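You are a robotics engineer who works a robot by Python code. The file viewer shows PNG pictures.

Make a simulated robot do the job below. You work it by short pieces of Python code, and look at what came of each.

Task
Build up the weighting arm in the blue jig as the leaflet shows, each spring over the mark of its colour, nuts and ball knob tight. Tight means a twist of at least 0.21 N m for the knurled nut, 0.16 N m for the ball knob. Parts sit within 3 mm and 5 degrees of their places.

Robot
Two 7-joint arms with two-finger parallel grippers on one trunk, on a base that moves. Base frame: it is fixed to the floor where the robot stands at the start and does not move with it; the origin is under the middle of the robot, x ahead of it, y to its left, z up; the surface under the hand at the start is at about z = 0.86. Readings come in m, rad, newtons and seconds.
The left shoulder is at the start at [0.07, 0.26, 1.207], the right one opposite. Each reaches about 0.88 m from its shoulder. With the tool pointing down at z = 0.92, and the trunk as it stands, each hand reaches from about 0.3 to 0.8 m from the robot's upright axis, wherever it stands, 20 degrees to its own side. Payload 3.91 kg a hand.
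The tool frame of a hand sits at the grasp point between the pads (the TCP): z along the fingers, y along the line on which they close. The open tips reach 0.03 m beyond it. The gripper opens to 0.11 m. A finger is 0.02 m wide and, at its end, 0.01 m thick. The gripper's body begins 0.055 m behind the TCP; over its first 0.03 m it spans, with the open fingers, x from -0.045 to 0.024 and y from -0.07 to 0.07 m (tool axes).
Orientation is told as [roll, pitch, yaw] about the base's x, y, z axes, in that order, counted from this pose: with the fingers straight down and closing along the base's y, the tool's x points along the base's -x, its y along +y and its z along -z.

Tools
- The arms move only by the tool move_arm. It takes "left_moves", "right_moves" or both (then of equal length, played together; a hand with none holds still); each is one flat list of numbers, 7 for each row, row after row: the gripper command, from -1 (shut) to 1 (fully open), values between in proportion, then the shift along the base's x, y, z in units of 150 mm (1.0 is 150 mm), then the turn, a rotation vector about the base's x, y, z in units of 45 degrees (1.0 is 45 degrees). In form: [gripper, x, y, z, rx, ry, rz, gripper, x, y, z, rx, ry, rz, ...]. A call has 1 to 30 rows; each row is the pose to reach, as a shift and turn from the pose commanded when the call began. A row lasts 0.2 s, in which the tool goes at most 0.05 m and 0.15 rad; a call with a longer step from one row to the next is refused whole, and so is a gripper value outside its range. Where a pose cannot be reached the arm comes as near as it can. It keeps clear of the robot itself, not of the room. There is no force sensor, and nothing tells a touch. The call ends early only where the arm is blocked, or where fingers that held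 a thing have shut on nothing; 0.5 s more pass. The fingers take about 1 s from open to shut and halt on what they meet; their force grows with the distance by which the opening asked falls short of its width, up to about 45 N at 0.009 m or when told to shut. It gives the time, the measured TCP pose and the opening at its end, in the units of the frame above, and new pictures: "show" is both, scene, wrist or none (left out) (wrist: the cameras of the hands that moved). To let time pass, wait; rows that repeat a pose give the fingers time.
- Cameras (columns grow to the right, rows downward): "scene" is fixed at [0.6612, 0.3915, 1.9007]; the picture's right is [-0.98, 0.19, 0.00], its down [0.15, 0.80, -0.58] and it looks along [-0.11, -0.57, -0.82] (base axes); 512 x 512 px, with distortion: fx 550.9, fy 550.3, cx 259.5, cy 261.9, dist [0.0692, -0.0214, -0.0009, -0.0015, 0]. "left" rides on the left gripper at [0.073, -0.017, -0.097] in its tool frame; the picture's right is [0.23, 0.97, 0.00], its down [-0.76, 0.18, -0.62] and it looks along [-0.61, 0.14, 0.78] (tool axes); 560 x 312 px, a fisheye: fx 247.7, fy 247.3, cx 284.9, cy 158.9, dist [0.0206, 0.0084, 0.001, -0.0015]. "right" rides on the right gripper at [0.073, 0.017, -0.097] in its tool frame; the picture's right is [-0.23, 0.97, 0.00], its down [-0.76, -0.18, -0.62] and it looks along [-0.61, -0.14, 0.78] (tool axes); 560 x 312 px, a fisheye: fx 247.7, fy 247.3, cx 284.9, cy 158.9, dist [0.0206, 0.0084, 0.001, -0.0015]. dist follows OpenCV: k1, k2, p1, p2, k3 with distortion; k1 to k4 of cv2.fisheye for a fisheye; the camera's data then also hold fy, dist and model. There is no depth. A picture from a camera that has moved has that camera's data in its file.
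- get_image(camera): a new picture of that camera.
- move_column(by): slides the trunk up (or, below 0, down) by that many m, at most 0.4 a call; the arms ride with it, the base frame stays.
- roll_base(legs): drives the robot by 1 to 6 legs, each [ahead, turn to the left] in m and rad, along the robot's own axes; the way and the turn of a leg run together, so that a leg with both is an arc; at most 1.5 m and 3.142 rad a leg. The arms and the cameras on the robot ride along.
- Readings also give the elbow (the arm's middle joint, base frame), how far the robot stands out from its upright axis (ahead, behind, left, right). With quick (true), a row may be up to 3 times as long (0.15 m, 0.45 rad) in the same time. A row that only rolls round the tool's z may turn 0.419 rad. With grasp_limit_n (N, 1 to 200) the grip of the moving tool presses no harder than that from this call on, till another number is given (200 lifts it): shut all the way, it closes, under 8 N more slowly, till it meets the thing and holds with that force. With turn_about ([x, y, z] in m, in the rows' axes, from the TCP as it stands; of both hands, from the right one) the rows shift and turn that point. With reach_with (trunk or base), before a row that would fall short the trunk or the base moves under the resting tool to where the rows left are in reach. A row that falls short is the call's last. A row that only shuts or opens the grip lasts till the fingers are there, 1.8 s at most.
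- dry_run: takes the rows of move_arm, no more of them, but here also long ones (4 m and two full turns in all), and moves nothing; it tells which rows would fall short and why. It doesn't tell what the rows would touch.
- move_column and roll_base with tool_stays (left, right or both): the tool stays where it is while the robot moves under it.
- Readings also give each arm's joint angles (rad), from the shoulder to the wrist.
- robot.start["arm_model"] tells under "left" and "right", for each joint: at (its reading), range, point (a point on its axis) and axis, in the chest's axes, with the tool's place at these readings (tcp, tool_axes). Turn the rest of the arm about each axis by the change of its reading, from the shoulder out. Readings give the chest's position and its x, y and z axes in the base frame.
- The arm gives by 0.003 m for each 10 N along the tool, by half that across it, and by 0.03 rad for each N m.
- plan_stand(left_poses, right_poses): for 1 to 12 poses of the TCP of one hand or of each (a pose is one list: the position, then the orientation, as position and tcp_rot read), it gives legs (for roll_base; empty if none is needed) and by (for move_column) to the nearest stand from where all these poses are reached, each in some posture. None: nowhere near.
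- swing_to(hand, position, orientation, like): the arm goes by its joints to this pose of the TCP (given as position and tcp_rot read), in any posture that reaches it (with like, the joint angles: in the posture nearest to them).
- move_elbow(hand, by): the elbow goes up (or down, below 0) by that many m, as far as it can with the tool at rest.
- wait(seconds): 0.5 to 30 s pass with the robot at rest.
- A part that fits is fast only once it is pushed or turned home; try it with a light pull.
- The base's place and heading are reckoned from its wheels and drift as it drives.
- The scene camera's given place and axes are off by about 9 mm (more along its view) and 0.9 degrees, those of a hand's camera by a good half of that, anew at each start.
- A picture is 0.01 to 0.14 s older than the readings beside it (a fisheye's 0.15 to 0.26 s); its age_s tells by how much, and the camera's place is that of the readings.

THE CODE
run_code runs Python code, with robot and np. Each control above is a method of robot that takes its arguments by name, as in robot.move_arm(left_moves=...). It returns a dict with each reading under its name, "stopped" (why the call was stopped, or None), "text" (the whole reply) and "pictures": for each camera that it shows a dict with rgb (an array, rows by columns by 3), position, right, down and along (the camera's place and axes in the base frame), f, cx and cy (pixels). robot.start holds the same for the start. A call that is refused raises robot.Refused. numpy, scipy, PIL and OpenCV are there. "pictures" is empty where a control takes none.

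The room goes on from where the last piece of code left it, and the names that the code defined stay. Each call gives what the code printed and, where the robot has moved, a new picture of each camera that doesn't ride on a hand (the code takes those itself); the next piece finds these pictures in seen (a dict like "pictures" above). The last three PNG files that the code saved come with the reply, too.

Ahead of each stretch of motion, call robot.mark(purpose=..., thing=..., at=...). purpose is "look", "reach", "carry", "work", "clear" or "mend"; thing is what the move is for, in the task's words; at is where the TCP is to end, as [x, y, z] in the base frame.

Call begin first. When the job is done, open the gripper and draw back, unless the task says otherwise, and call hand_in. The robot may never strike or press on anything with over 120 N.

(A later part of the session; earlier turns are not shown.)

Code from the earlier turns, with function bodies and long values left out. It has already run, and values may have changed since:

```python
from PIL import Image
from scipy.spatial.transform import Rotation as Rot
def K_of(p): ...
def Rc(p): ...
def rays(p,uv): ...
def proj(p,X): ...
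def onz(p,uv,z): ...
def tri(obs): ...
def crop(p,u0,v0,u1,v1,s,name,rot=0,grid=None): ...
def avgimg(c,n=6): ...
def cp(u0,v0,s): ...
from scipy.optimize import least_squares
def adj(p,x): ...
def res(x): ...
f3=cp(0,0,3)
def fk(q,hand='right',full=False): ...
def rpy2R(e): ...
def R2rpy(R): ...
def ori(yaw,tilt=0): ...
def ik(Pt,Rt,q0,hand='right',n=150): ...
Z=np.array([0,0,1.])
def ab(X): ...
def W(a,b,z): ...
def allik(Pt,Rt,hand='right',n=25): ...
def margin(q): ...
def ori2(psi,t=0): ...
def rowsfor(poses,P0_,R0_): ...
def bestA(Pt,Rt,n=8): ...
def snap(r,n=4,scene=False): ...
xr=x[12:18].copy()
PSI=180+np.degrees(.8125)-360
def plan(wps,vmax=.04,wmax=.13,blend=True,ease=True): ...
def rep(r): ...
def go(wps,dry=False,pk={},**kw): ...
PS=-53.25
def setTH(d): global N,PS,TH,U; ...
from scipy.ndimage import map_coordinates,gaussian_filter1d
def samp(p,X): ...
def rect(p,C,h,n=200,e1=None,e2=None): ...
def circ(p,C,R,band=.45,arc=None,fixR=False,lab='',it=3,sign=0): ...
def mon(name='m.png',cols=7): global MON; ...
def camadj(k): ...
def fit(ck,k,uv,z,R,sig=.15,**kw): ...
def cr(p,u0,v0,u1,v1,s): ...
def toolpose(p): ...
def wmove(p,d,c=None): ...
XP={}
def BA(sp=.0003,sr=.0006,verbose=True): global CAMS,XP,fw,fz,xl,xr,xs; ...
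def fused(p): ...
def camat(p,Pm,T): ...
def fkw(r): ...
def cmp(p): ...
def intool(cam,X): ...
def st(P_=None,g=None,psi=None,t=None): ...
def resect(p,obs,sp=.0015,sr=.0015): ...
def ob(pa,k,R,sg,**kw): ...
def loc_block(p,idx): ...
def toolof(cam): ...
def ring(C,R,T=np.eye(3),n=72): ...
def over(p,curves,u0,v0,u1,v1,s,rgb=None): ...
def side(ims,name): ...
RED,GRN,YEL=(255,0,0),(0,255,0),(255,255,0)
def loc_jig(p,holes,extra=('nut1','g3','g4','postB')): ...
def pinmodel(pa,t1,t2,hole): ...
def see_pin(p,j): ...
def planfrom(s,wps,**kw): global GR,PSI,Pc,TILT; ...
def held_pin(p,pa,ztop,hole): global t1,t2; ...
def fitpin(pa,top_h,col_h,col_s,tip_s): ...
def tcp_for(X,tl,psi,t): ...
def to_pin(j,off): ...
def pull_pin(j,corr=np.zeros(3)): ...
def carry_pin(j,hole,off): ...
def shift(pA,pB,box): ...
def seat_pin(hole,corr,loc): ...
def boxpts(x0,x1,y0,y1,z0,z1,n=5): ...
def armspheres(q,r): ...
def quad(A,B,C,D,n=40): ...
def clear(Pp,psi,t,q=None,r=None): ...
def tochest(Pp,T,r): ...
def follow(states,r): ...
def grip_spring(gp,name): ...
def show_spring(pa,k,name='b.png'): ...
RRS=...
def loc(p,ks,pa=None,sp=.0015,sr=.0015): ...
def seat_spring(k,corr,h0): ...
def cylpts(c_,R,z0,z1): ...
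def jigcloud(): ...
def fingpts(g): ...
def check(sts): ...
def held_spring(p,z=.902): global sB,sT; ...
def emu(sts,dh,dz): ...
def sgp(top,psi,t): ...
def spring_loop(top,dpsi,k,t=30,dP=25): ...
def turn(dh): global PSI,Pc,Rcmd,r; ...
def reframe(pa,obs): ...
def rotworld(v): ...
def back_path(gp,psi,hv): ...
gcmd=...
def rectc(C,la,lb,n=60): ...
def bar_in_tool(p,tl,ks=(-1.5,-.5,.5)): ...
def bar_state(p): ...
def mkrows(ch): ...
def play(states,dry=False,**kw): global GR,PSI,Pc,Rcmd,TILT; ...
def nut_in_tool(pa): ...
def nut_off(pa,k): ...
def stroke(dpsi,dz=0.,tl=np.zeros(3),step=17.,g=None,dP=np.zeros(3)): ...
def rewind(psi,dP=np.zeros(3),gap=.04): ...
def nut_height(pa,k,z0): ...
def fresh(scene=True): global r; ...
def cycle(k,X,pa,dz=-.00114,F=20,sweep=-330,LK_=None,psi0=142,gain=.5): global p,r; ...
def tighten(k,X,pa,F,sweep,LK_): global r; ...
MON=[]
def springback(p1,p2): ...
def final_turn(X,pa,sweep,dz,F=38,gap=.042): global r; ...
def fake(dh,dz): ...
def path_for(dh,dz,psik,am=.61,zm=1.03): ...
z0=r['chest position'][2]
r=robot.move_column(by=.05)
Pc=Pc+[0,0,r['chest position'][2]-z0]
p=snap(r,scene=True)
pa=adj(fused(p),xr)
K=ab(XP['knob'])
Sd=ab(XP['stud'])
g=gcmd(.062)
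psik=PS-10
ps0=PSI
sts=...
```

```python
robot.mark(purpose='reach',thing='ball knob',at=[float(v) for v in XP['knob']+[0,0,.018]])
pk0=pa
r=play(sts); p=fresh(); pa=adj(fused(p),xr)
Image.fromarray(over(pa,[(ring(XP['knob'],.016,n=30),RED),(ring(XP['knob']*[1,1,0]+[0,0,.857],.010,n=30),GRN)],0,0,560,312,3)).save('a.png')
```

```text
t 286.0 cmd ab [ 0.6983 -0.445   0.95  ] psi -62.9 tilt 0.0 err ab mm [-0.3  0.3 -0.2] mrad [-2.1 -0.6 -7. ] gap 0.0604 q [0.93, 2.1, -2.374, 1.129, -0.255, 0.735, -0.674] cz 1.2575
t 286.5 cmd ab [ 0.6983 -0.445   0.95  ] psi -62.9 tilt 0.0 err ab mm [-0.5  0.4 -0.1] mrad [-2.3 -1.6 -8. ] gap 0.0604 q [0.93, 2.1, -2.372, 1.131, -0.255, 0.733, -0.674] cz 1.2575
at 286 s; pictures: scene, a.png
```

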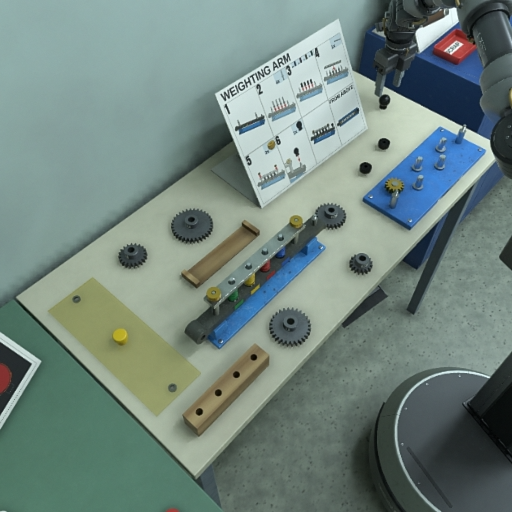

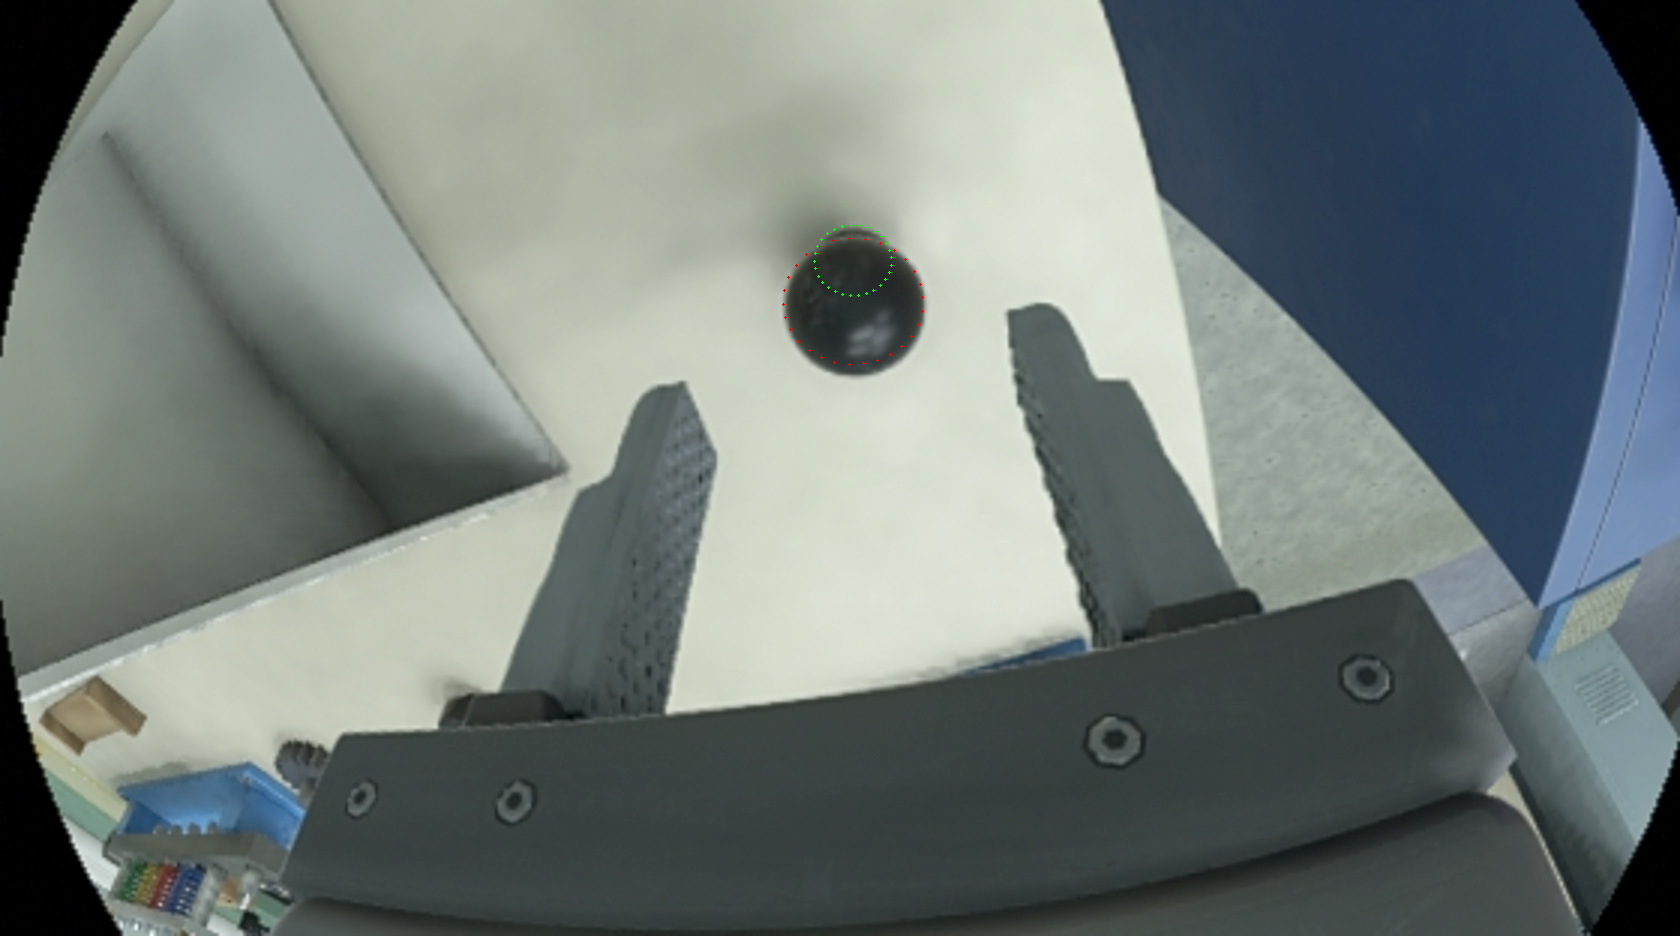

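```python
def sph(pa,C,R=.016,arcs=((40,320),),band=.2):
    """silhouette fit; angle 0 = towards the neck (down). returns unit dir, sin(half angle), edge pts"""
    d=C-pa['position']; D=np.linalg.norm(d); d=d/D; al=np.arcsin(R/D)
    th=np.radians(np.concatenate([np.arange(a_,b_,3.) for a_,b_ in arcs]))
    for it in range(3):
        e1=-Z-d*(-Z@d); e1/=np.linalg.norm(e1); e2=np.cross(d,e1); E=np.cos(th)[:,None]*e1+np.sin(th)[:,None]*e2
        aa=al*(1+np.linspace(-1,1,121)*band*(1 if it==0 else .6))
        V=np.cos(aa)[None,:,None]*d+np.sin(aa)[None,:,None]*E[:,None,:]
        I=samp(pa,pa['position']+V*D).sum(2); g=gaussian_filter1d(np.gradient(I,axis=1),8,axis=1); j=g.argmax(1); w=np.minimum(g.max(1)/np.median(g.max(1)),1)*((j>0)&(j<120))
        Q=V[np.arange(len(th)),j]
        def f(v):
            dd=d+v[0]*e1+v[1]*e2; dd/=np.linalg.norm(dd); return w*(np.arccos(Q@dd)-v[2])/.0008
        o=least_squares(f,[0,0,al],loss='cauchy',x_scale=.01); d=d+o.x[0]*e1+o.x[1]*e2; d/=np.linalg.norm(d); al=o.x[2]
    return d,np.sin(al),pa['position']+Q*D
def sil(pa,C,R,n=60):
    d=C-pa['position']; D=np.linalg.norm(d); d=d/D; al=np.arcsin(R/D); e1=-Z-d*(-Z@d); e1/=np.linalg.norm(e1); e2=np.cross(d,e1); th=np.linspace(0,2*np.pi,n)
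    return pa['position']+D*(np.cos(al)*d+np.sin(al)*(np.cos(th)[:,None]*e1+np.sin(th)[:,None]*e2))
d1,s1,Q=sph(pa,XP['knob']); C1=pa['position']+d1*.016/s1; print('if R16',ab(C1).round(4))
uv1=proj(pa,C1)[0]
Sc=dict(CAMS['S']); Sc['rgb']=p['scene']['rgb']; d2,s2,_=sph(Sc,XP['knob'],band=.4); uv2=proj(Sc,Sc['position']+d2)[0]
Xt,e_=tri([(pa,uv1),(Sc,uv2)]); print(ab(Xt).round(4),e_,'R',s1*np.linalg.norm(Xt-pa['position']))
Xt2,e_=tri([(pa,uv1),(pk0,f3(84,412))]); print(ab(Xt2).round(4),e_)
print('tool',ab(toolof(pa)[0]).round(4),intool(pa,Xt).round(4))
side([over(pa,[],250,65,320,135,10),over(pa,[(Q,RED),(ring(Xt*[1,1,0]+[0,0,.857],.010,n=40),GRN)],250,65,320,135,10)],'a.png'); pk1=pa
```

```text
if R16 [ 0.6976 -0.4452  0.8841]
[ 0.6975 -0.4446  0.8826] [array([-0.7, -0.4]), array([ 0.2, -0. ])] R 0.01613277882989052
[ 0.6976 -0.4439  0.8797] [array([-1.7, -1.9]), array([-0.7, -0.4])]
tool [ 0.6978 -0.4446  0.9494] [-0.0004 -0.      0.0668]
at 286 s; pictures: a.png
```

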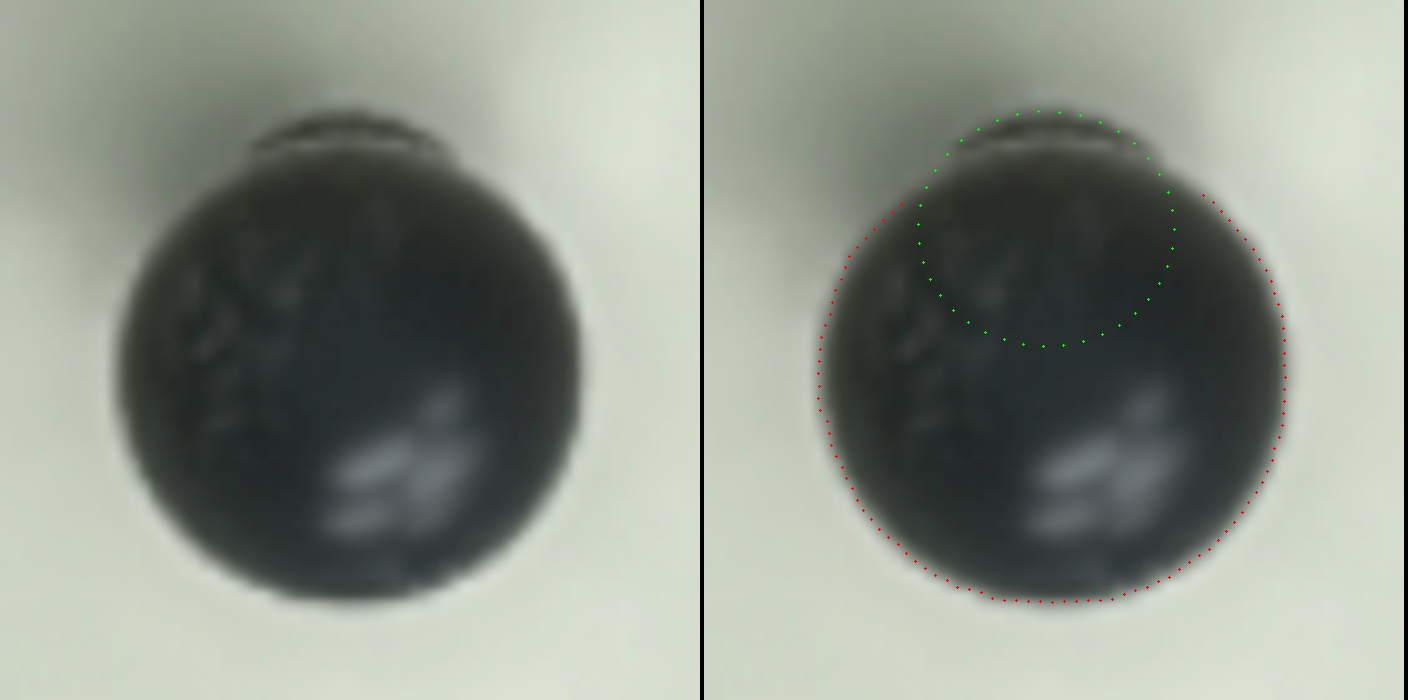

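```python
XP['knob']=W(.6975,-.4448,.8835); KT=.017
Pg=tcp_for(XP['knob'],np.array([0,-.0004,KT]),PSI,0)
r=go([(Pg,PSI,0,gcmd(.046),.018)]); p=fresh(); pa=adj(fused(p),xr)
d1,s1,Q=sph(pa,XP['knob'],arcs=((35,60),(115,245),(300,325))); C2=pa['position']+d1*.016/s1; print('if R16',ab(C2).round(4),(intool(pa,C2)*1e3).round(2))
Xt,e_=tri([(pa,proj(pa,C2)[0]),(pk1,uv1)]); print(ab(Xt).round(4),e_,(intool(pa,Xt)*1e3).round(2))
side([over(pa,[],235,80,335,180,7),over(pa,[(Q,RED),(ring(C2*[1,1,0]+[0,0,.857],.010,n=40),GRN)],235,80,335,180,7)],'a.png'); pk2=pa
```

```text
t 287.7 cmd ab [ 0.6974 -0.4452  0.9005] psi -62.9 tilt 0.0 err ab mm [-0.  -0.4  0.1] mrad [-0.4 -2.  -8. ] gap 0.0461 q [1.15, 2.058, -2.519, 1.045, -0.316, 0.696, -0.731] cz 1.256
t 288.2 cmd ab [ 0.6974 -0.4452  0.9005] psi -62.9 tilt 0.0 err ab mm [ 0.  -0.8  0.2] mrad [-0.4 -2.  -8. ] gap 0.0461 q [1.15, 2.058, -2.52, 1.044, -0.314, 0.698, -0.73] cz 1.256
if R16 [ 0.6974 -0.4455  0.8839] [-1.000e-02 -7.700e-01  1.657e+01]
[ 0.6975 -0.4453  0.8838] [array([-0.3, -0. ]), array([0.2, 0. ])] [ 1.000e-02 -9.400e-01  1.661e+01]
at 288 s; pictures: scene, a.png
```

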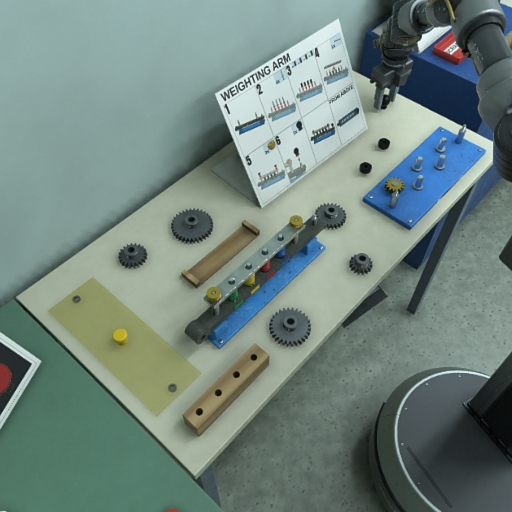

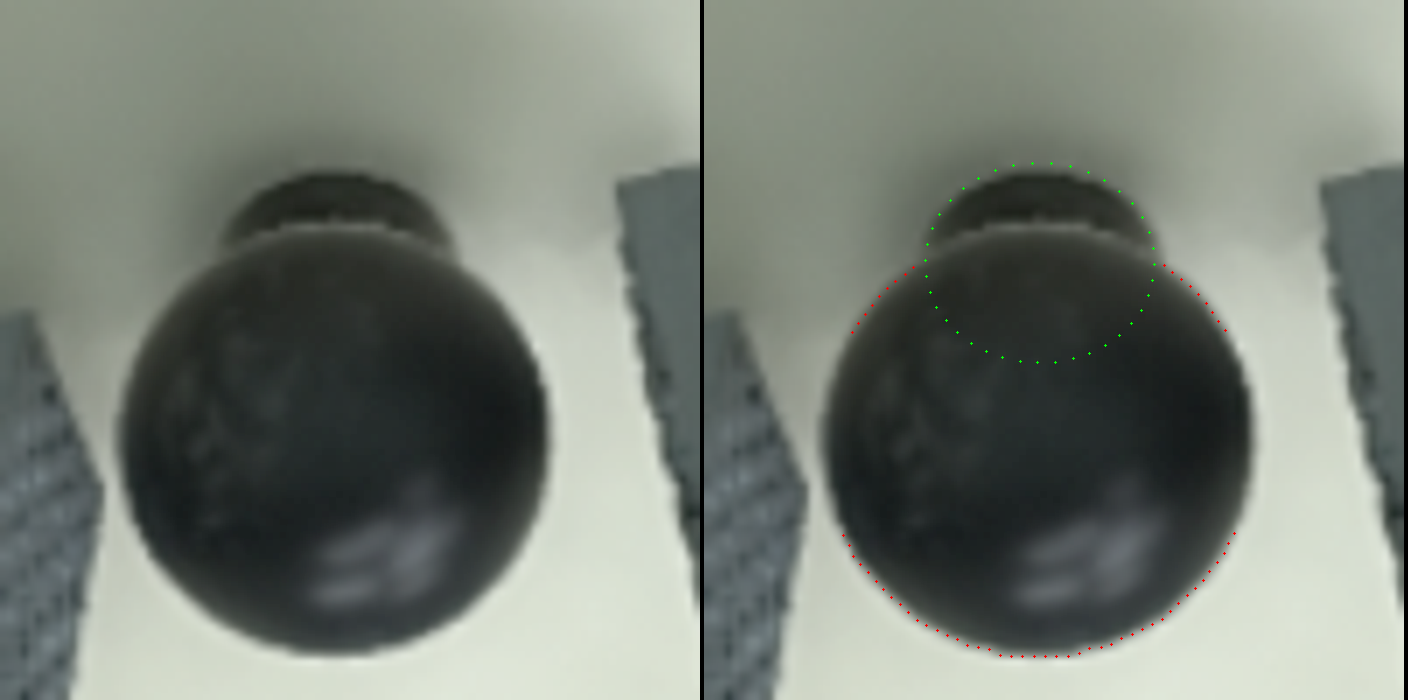

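```python
KL=.025
def knob(pa,C0=None,arcs=((38,58),(125,235),(302,322)),show='a.png'):
    Pt,Tt=toolof(pa); C0=Pt+Tt@[0,-.0004,KT] if C0 is None else C0
    d,s,Q=sph(pa,C0,arcs=arcs,band=.12); C=pa['position']+d*.016/s
    B,_=circ(pa,C+Tt[:,2]*KL,.010,arc=(-56,57),fixR=True,sign=1,band=.2); MON.clear()
    c_,b_=intool(pa,C),intool(pa,B); print('ball',ab(C).round(4),'in tool',(c_*1e3).round(2),'neck',(b_*1e3).round(2),'diff',((b_-c_)*1e3).round(2),'uv',proj(pa,C).round(2),proj(pa,B).round(2))
    if show: side([over(pa,[],235,80,335,180,7),over(pa,[(Q,RED),(sil(pa,C,.016,30),YEL),(ring(B,.010,n=40),GRN)],235,80,335,180,7)],show)
    return C,B
C,B=knob(pk2); print('world diff',(ab(B-C)*1e3).round(2))
r=play([st(g=-1)],grasp_limit_n=30); p=fresh(); pa=adj(fused(p),xr); C,B=knob(pa); pk3=pa
```

```text
ball [ 0.6974 -0.4455  0.8838] in tool [-0.05 -0.78 16.61] neck [ 0.06 -0.62 41.61] diff [ 0.11  0.15 25.  ] uv [[282.37 142.5 ]] [[282.69 118.75]]
world diff [  0.14  -0.2  -25.  ]
t 289.3 cmd ab [ 0.6974 -0.4452  0.9005] psi -62.9 tilt 0.0 err ab mm [ 0.9 -1.6 -0.1] mrad [ 0.  0. -8.] gap 0.0312 q [1.152, 2.056, -2.522, 1.04, -0.314, 0.702, -0.73] cz 1.2561
t 289.8 cmd ab [ 0.6974 -0.4452  0.9005] psi -62.9 tilt 0.0 err ab mm [ 1.  -1.7  0. ] mrad [ 0.  0. -8.] gap 0.0312 q [1.152, 2.056, -2.522, 1.04, -0.314, 0.702, -0.73] cz 1.256
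ball [ 0.6972 -0.4463  0.8835] in tool [-0.6  -0.13 16.93] neck [-2.600e-01 -4.000e-02  4.193e+01] diff [ 0.34  0.09 25.  ] uv [[283.83 142.75]] [[283.77 118.73]]
at 290 s; pictures: scene, a.png
```

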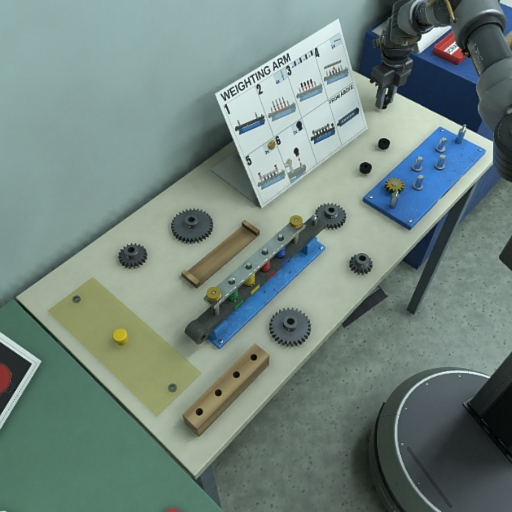

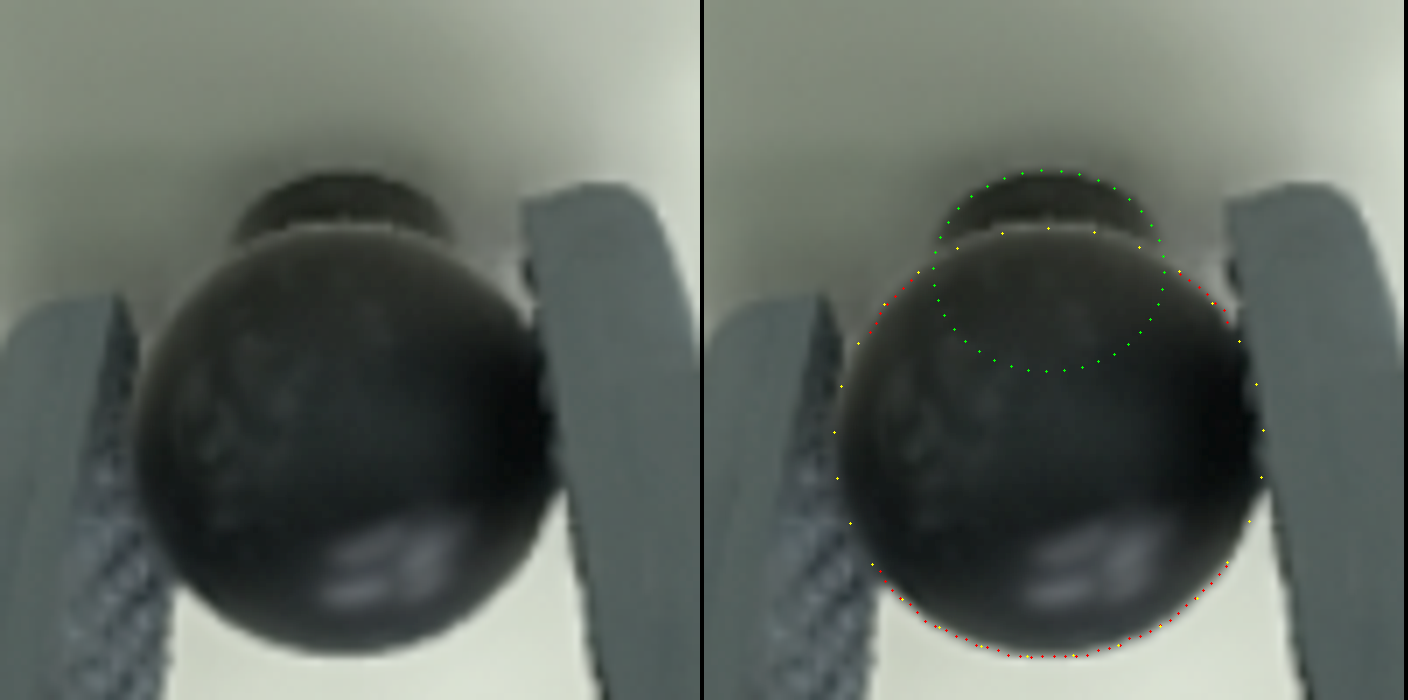

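```python
K=ab(Pc); Sd=ab(XP['stud']); ps0=PSI; pse=134
sts=plan([(W(K[0],K[1],.93),ps0,0,-1,.02),(W(K[0]-.03,K[1]+.01,.975),ps0+12,0,-1),(W(.605,-.35,1.025),ps0+(pse-ps0)*.27,0,-1),(W(Sd[0],Sd[1]-.025,1.035),pse-5,0,-1),(W(Sd[0],Sd[1],1.03),pse,0,-1,.02)],wmax=.145)
ok=check(sts)
if ok:
    robot.mark(purpose='carry',thing='ball knob',at=[float(v) for v in XP['stud']+[0,0,.039]])
    r=play(sts); p=fresh(); pa=adj(fused(p),xr); C,B=knob(pa,show='b.png')
    Image.fromarray(over(pa,[(ring(XP[k],RRS[k][0],n=20),RED) for k in ['g4','g3','g1','g2','stud','tB','tR','tY','postB']],0,0,560,312,3)).save('a.png')
```

```text
{'leaf': 0.04, 'wall': 0.125, 'cab': 0.028, 'low': 0.965, 'armleaf': 0.083} jig body 0.086 fingers 0.035 end q [-0.42  2.51 -0.58  2.29 -0.23  0.14 -2.83] ikerr 0.0001 27
every row is in reach
t 296.0 cmd ab [0.5389 0.0778 1.03  ] psi 134.0 tilt 0.0 err ab mm [-0.3  1.5 -1.5] mrad [-0.4  3.  -4.1] gap 0.0312 q [-0.271, 2.306, -0.422, 2.295, -0.576, 0.131, -2.829] cz 1.2572
t 296.5 cmd ab [0.5389 0.0778 1.03  ] psi 134.0 tilt 0.0 err ab mm [-0.4  1.2 -1.3] mrad [-0.4  3.  -4.1] gap 0.0312 q [-0.271, 2.306, -0.422, 2.295, -0.576, 0.131, -2.829] cz 1.2572
ball [0.5381 0.0784 1.013 ] in tool [-0.02  0.03 16.31] neck [ 1.000e-02 -5.000e-02  4.131e+01] diff [ 0.03 -0.08 25.  ] uv [[283.86 142.49]] [[283.64 118.87]]
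at 297 s; pictures: scene, b.png, a.png
```

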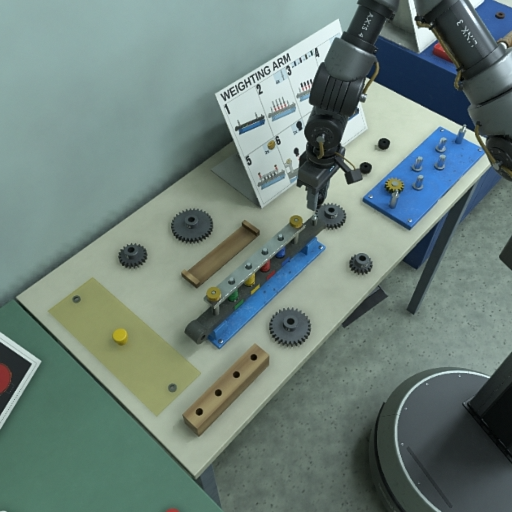

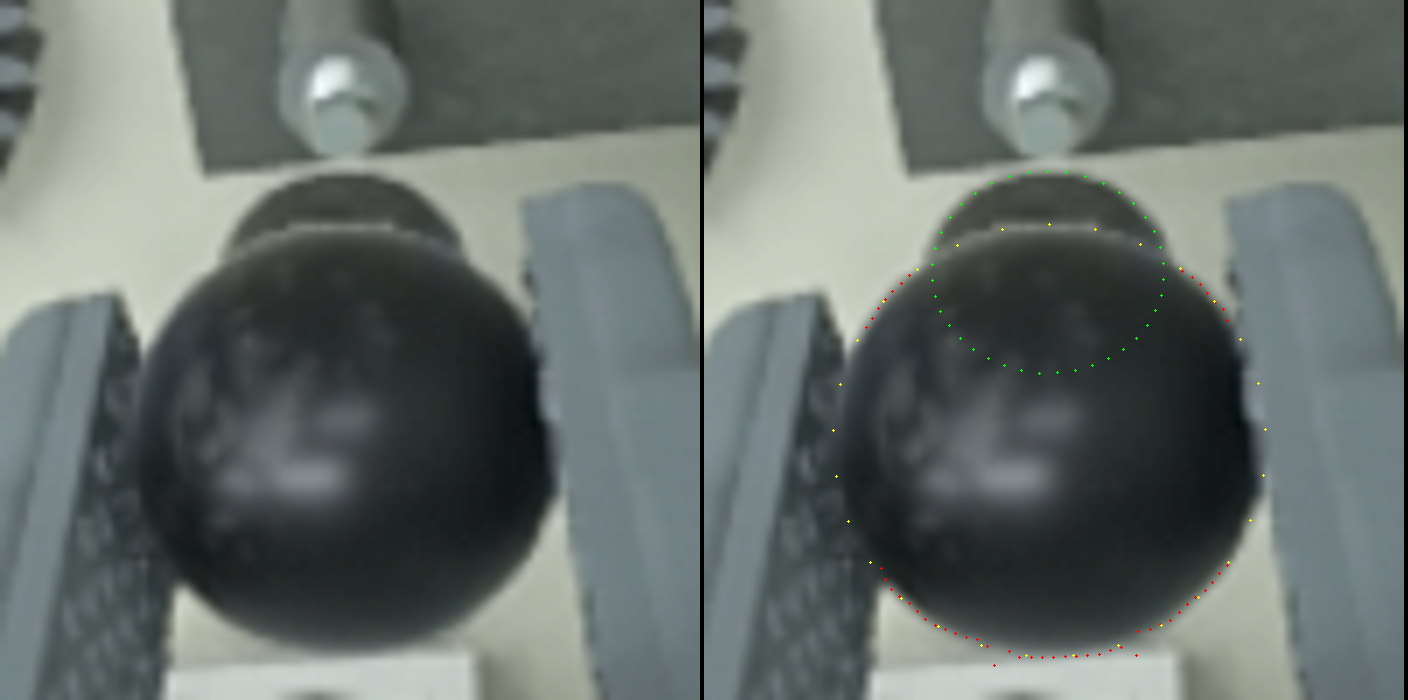

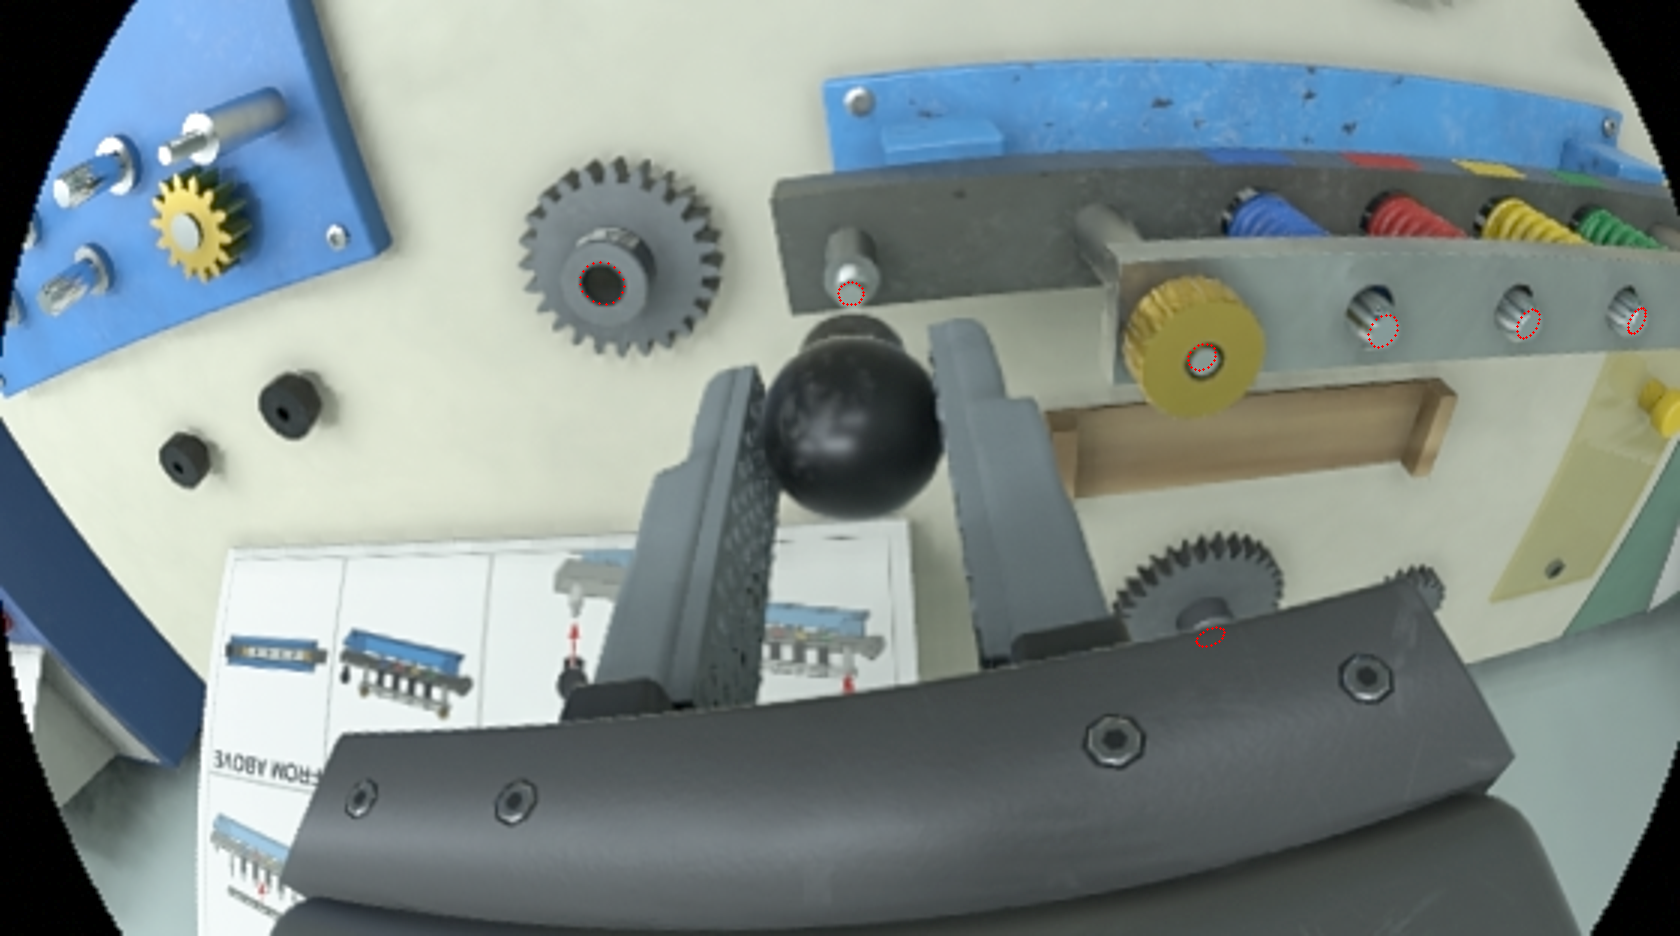

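```python
XP['nb']=XP['postB']+[0,0,.0003]; RRS['nb']=(.0043,.3,dict(sign=1,band=.45))
pa=loc(p,['g4','stud','nb','tB','tR']); 
Cs,_=circ(pa,XP['stud'],.003,band=.3,fixR=True,lab='stud'); Ch,Rh=circ(pa,XP['shS'],.007,band=.25,arc=(-130,130),lab='sh'); mon('a.png')
print('stud',(ab(Cs-XP['stud'])*1e3).round(2),'sh',(ab(Ch-XP['stud'])*1e3).round(2),Rh)
nB=np.array([-.0001,-.0002,.0416]); d=nut_off(pa,'stud'); ps1=pa
print('tilt',(ab(toolof(pa)[1][:,2])*1e3).round(1))
```

```text
resect cost 6.5 d [-0.29 -0.08 -0.67] [-0.8  0.2 -0.5] true-cmd [-0.98  0.44 -1.36] [-1.   4.2 -5. ]
resect cost 1.8 d [-0.42 -0.14 -0.63] [-0.5  0.1 -0.6] true-cmd [-1.12  0.38 -1.33] [-0.7  4.1 -5.1]
stud [ 0.07 -0.31  0.  ] sh [  0.14  -0.14 -10.75] 0.007008344992793454
nut bottom - post top [-1.17  0.16 32.74]
tilt [-4.1e+00 -7.0e-01 -1.0e+03]
at 297 s; pictures: a.png
```

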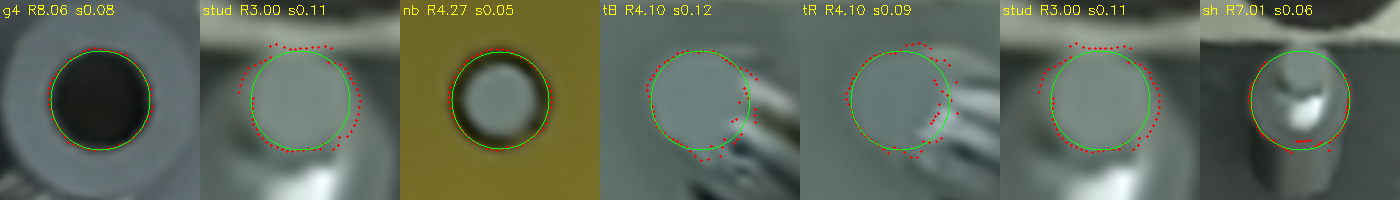

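```python
XP['stud']=XP['stud']+W(.0001,-.0001,0); d=nut_off(pa,'stud')
r=go([(Pc-d+[0,0,.003],PSI,0,-1,.01)]); p=fresh(); LS=['g4','nb','tB']
pa=loc(p,LS); mon('b.png'); d=nut_off(pa,'stud'); C,B=knob(pa); print('tilt',(ab(toolof(pa)[1][:,2])*1e3).round(1))
```

```text
nut bottom - post top [-1.27  0.26 32.74]
t 297.8 cmd ab [0.5401 0.0776 1.0003] psi 134.0 tilt 0.0 err ab mm [-1.4  0.8  2.6] mrad [-0.4  3.  -4.1] gap 0.0312 q [-0.349, 2.25, -0.398, 2.274, -0.571, 0.066, -2.841] cz 1.2572
t 298.3 cmd ab [0.5401 0.0776 1.0003] psi 134.0 tilt 0.0 err ab mm [-1.4  1.1  2.2] mrad [-0.4  3.  -4.1] gap 0.0312 q [-0.351, 2.25, -0.396, 2.274, -0.571, 0.066, -2.841] cz 1.2572
resect cost 0.6 d [-0.25  0.11 -0.02] [-0.2  0.1 -0.5] true-cmd [-0.24  0.77  0.66] [ 0.4  4.2 -5. ]
resect cost 0.6 d [-0.25  0.11 -0.02] [-0.2  0.1 -0.5] true-cmd [-0.24  0.77  0.66] [ 0.4  4.2 -5. ]
nut bottom - post top [0.87 0.44 4.99]
ball [0.5399 0.0784 0.9845] in tool [-0.07  0.03 16.39] neck [-1.100e-01  2.000e-02  4.139e+01] diff [-0.03 -0.   25.  ] uv [[283.88 142.48]] [[283.81 118.94]]
tilt [-4.2e+00  4.0e-01 -1.0e+03]
at 298 s; pictures: scene, b.png, a.png
```

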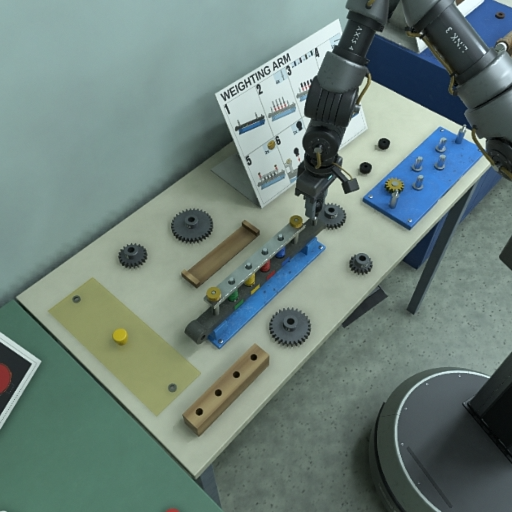

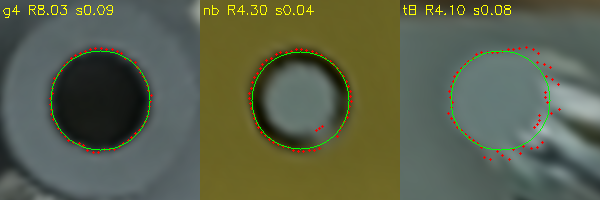

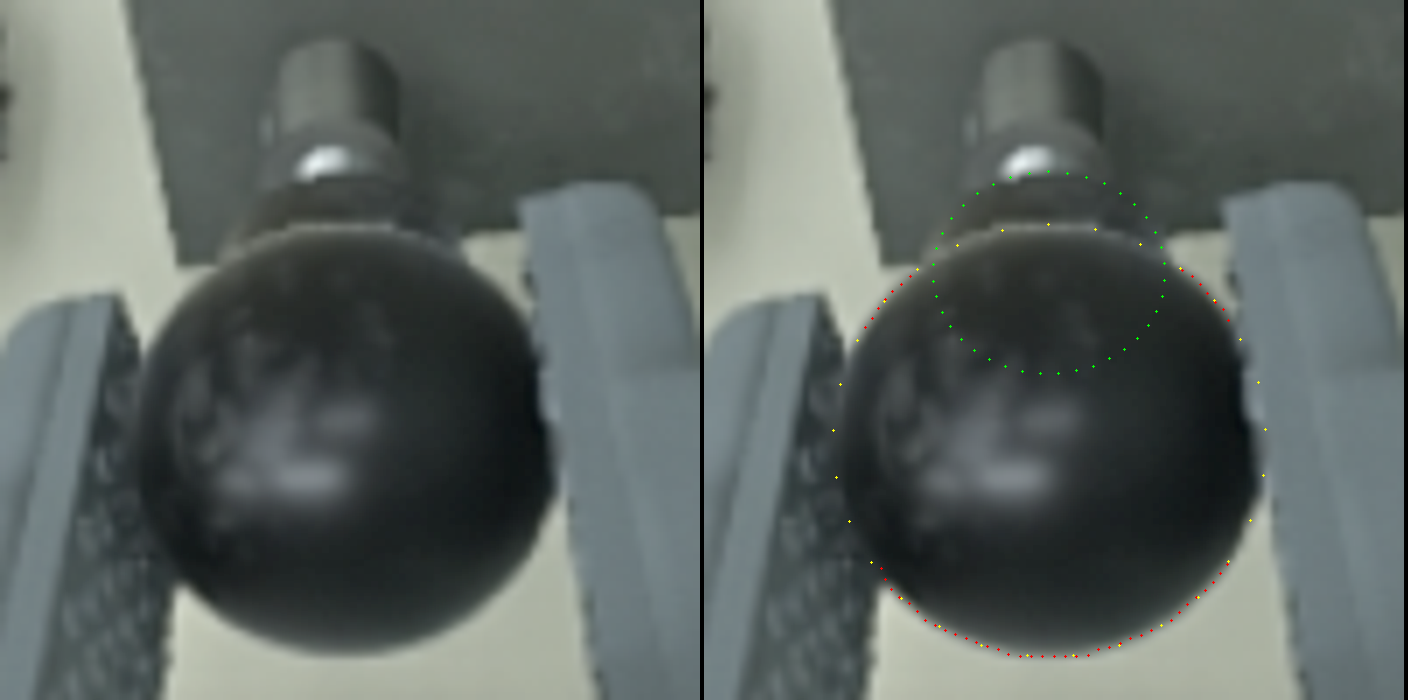

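```python
dP=W(-.00075,-.00045,-.0042)
r=play([st(Pc+dP*[1,1,.5]),st(Pc+dP)]); p=fresh()
pa=loc(p,LS); MON.clear(); d=nut_off(pa,'stud'); C,B=knob(pa); print('tilt',(ab(toolof(pa)[1][:,2])*1e3).round(1))
```

```text
t 299.0 cmd ab [0.5394 0.0771 0.9961] psi 134.0 tilt 0.0 err ab mm [-0.6  0.6  1.2] mrad [-2.3  2.7 -4.1] gap 0.0312 q [-0.36, 2.243, -0.394, 2.278, -0.571, 0.052, -2.841] cz 1.2572
t 299.5 cmd ab [0.5394 0.0771 0.9961] psi 134.0 tilt 0.0 err ab mm [-0.4  0.8  0.8] mrad [-2.3  2.7 -4.1] gap 0.0312 q [-0.361, 2.241, -0.394, 2.278, -0.571, 0.051, -2.841] cz 1.2572
resect cost 0.6 d [-0.59 -0.18  0.19] [ 0.2  0.4 -0.8] true-cmd [-1.    0.15  0.72] [-0.8  4.2 -4.3]
resect cost 0.6 d [-0.59 -0.17  0.19] [ 0.2  0.3 -0.8] true-cmd [-1.    0.15  0.72] [-0.8  4.2 -4.4]
nut bottom - post top [-0.64 -0.68  0.85]
ball [0.5384 0.0773 0.9804] in tool [-9.000e-02  1.000e-02  1.641e+01] neck [8.000e-02 2.000e-02 4.141e+01] diff [1.7e-01 1.0e-02 2.5e+01] uv [[283.85 142.49]] [[283.72 118.66]]
tilt [-4.2e+00 -8.0e-01 -1.0e+03]
at 299 s; pictures: scene, a.png
```

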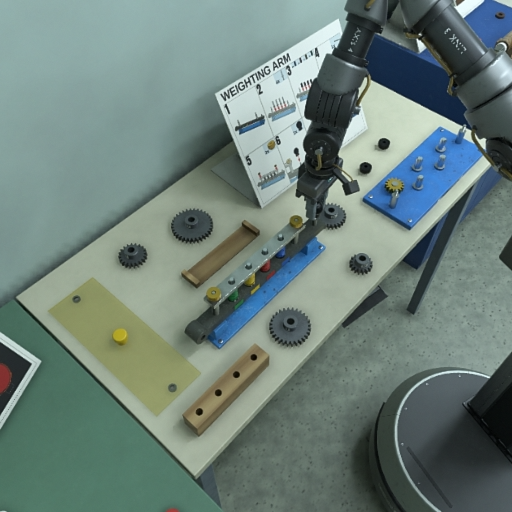

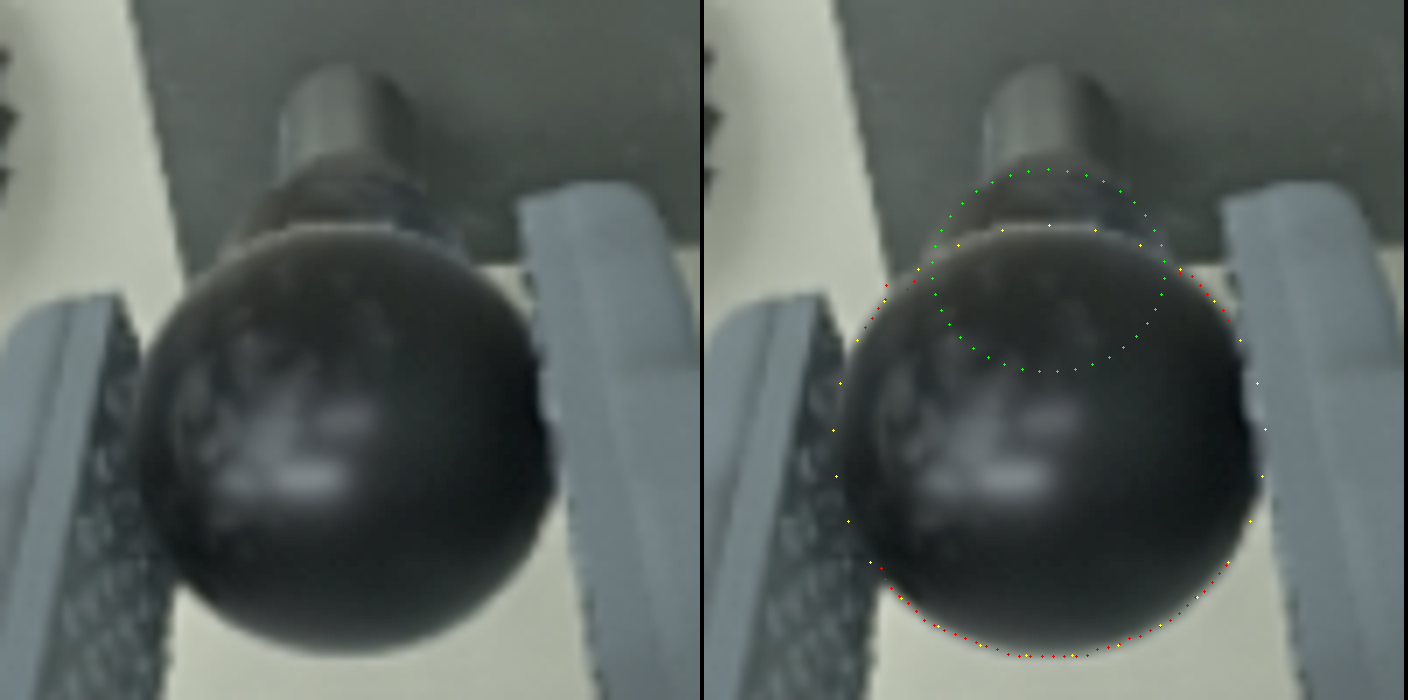

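```python
dP=W(.00045,.0005,-.0034)
r=play([st(Pc+dP*[1,1,.15]),st(Pc+dP*[1,1,.55]),st(Pc+dP)]); p=fresh()
pa=loc(p,LS); MON.clear(); d=nut_off(pa,'stud'); C,B=knob(pa); print('tilt',(ab(toolof(pa)[1][:,2])*1e3).round(1))
```

```text
t 300.1 cmd ab [0.5398 0.0776 0.9927] psi 134.0 tilt 0.0 err ab mm [-1.8  1.1  2.7] mrad [-2.6  4.7 -4.1] gap 0.0312 q [-0.37, 2.238, -0.389, 2.271, -0.571, 0.052, -2.843] cz 1.2572
t 300.6 cmd ab [0.5398 0.0776 0.9927] psi 134.0 tilt 0.0 err ab mm [-1.7  1.1  2.4] mrad [-2.6  4.7 -4.1] gap 0.0312 q [-0.37, 2.238, -0.389, 2.271, -0.571, 0.052, -2.843] cz 1.2572
resect cost 0.3 d [-0.02  0.32  0.75] [-0.1 -0.1 -0.1] true-cmd [-1.    0.49  2.1 ] [-1.3  5.8 -4.6]
resect cost 0.3 d [-0.01  0.33  0.74] [-0.1 -0.1 -0.1] true-cmd [-0.99  0.49  2.09] [-1.4  5.8 -4.7]
nut bottom - post top [-0.25  0.14 -1.18]
ball [0.539  0.0781 0.9782] in tool [-0.24 -0.04 16.57] neck [ 0.3   0.38 41.57] diff [ 0.54  0.42 25.  ] uv [[283.82 142.56]] [[284.21 118.09]]
tilt [   -5.8    -1.4 -1000. ]
at 301 s; pictures: scene, a.png
```

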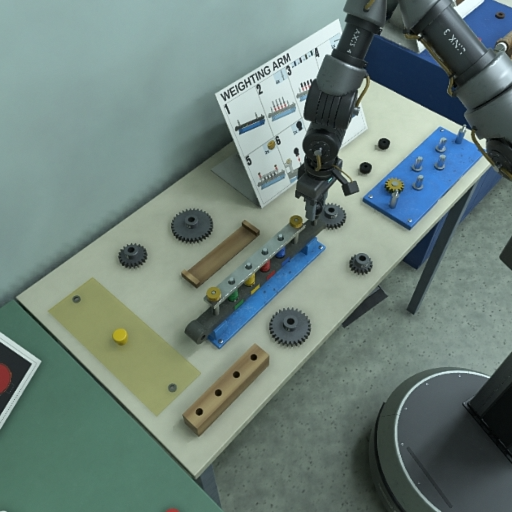

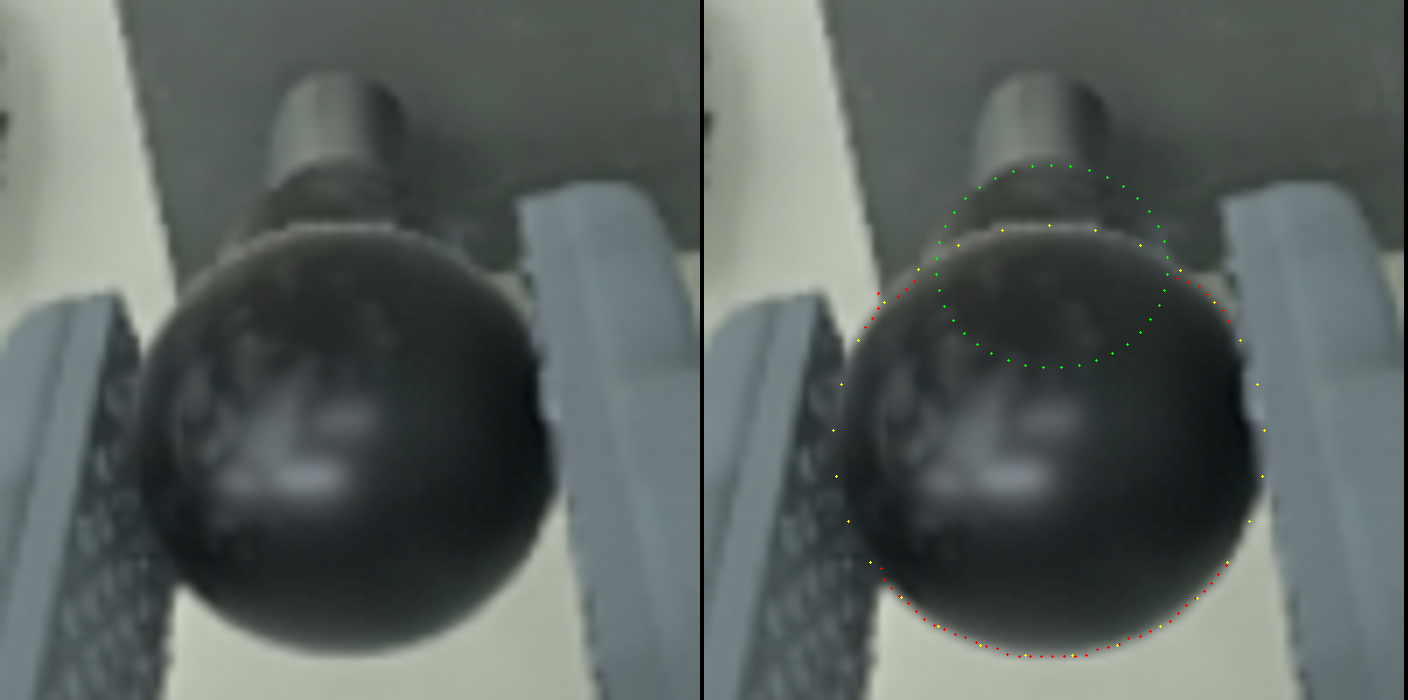

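```python
dP=W(.0001,0,-.0026)
r=play([st(Pc+dP*.5),st(Pc+dP)]); p=fresh()
pa=loc(p,LS); MON.clear(); d=nut_off(pa,'stud'); C,B=knob(pa); print('tilt',(ab(toolof(pa)[1][:,2])*1e3).round(1))
```

```text
t 301.3 cmd ab [0.5399 0.0776 0.9901] psi 134.0 tilt 0.0 err ab mm [-1.6 -0.5  0.8] mrad [-2.3  2.7 -4.1] gap 0.0312 q [-0.382, 2.231, -0.382, 2.272, -0.571, 0.038, -2.841] cz 1.2572
t 301.8 cmd ab [0.5399 0.0776 0.9901] psi 134.0 tilt 0.0 err ab mm [-1.7 -0.5  0.8] mrad [-2.6  4.7 -4.1] gap 0.0312 q [-0.384, 2.231, -0.382, 2.271, -0.571, 0.04, -2.843] cz 1.2575
resect cost 0.4 d [-1.    0.2   0.22] [-0.2  0.  -0.3] true-cmd [-1.9   0.19  1.  ] [-1.3  5.2 -4.8]
resect cost 0.4 d [-1.    0.2   0.22] [-0.2  0.  -0.3] true-cmd [-1.9   0.19  1.  ] [-1.3  5.2 -4.8]
nut bottom - post top [-1.03 -0.16 -4.87]
ball [0.5381 0.0777 0.9743] in tool [-0.18 -0.09 16.78] neck [-0.15 -0.26 41.78] diff [ 0.03 -0.17 25.  ] uv [[283.71 142.26]] [[283.37 118.78]]
tilt [   -5.2    -1.3 -1000. ]
at 302 s; pictures: scene, a.png
```

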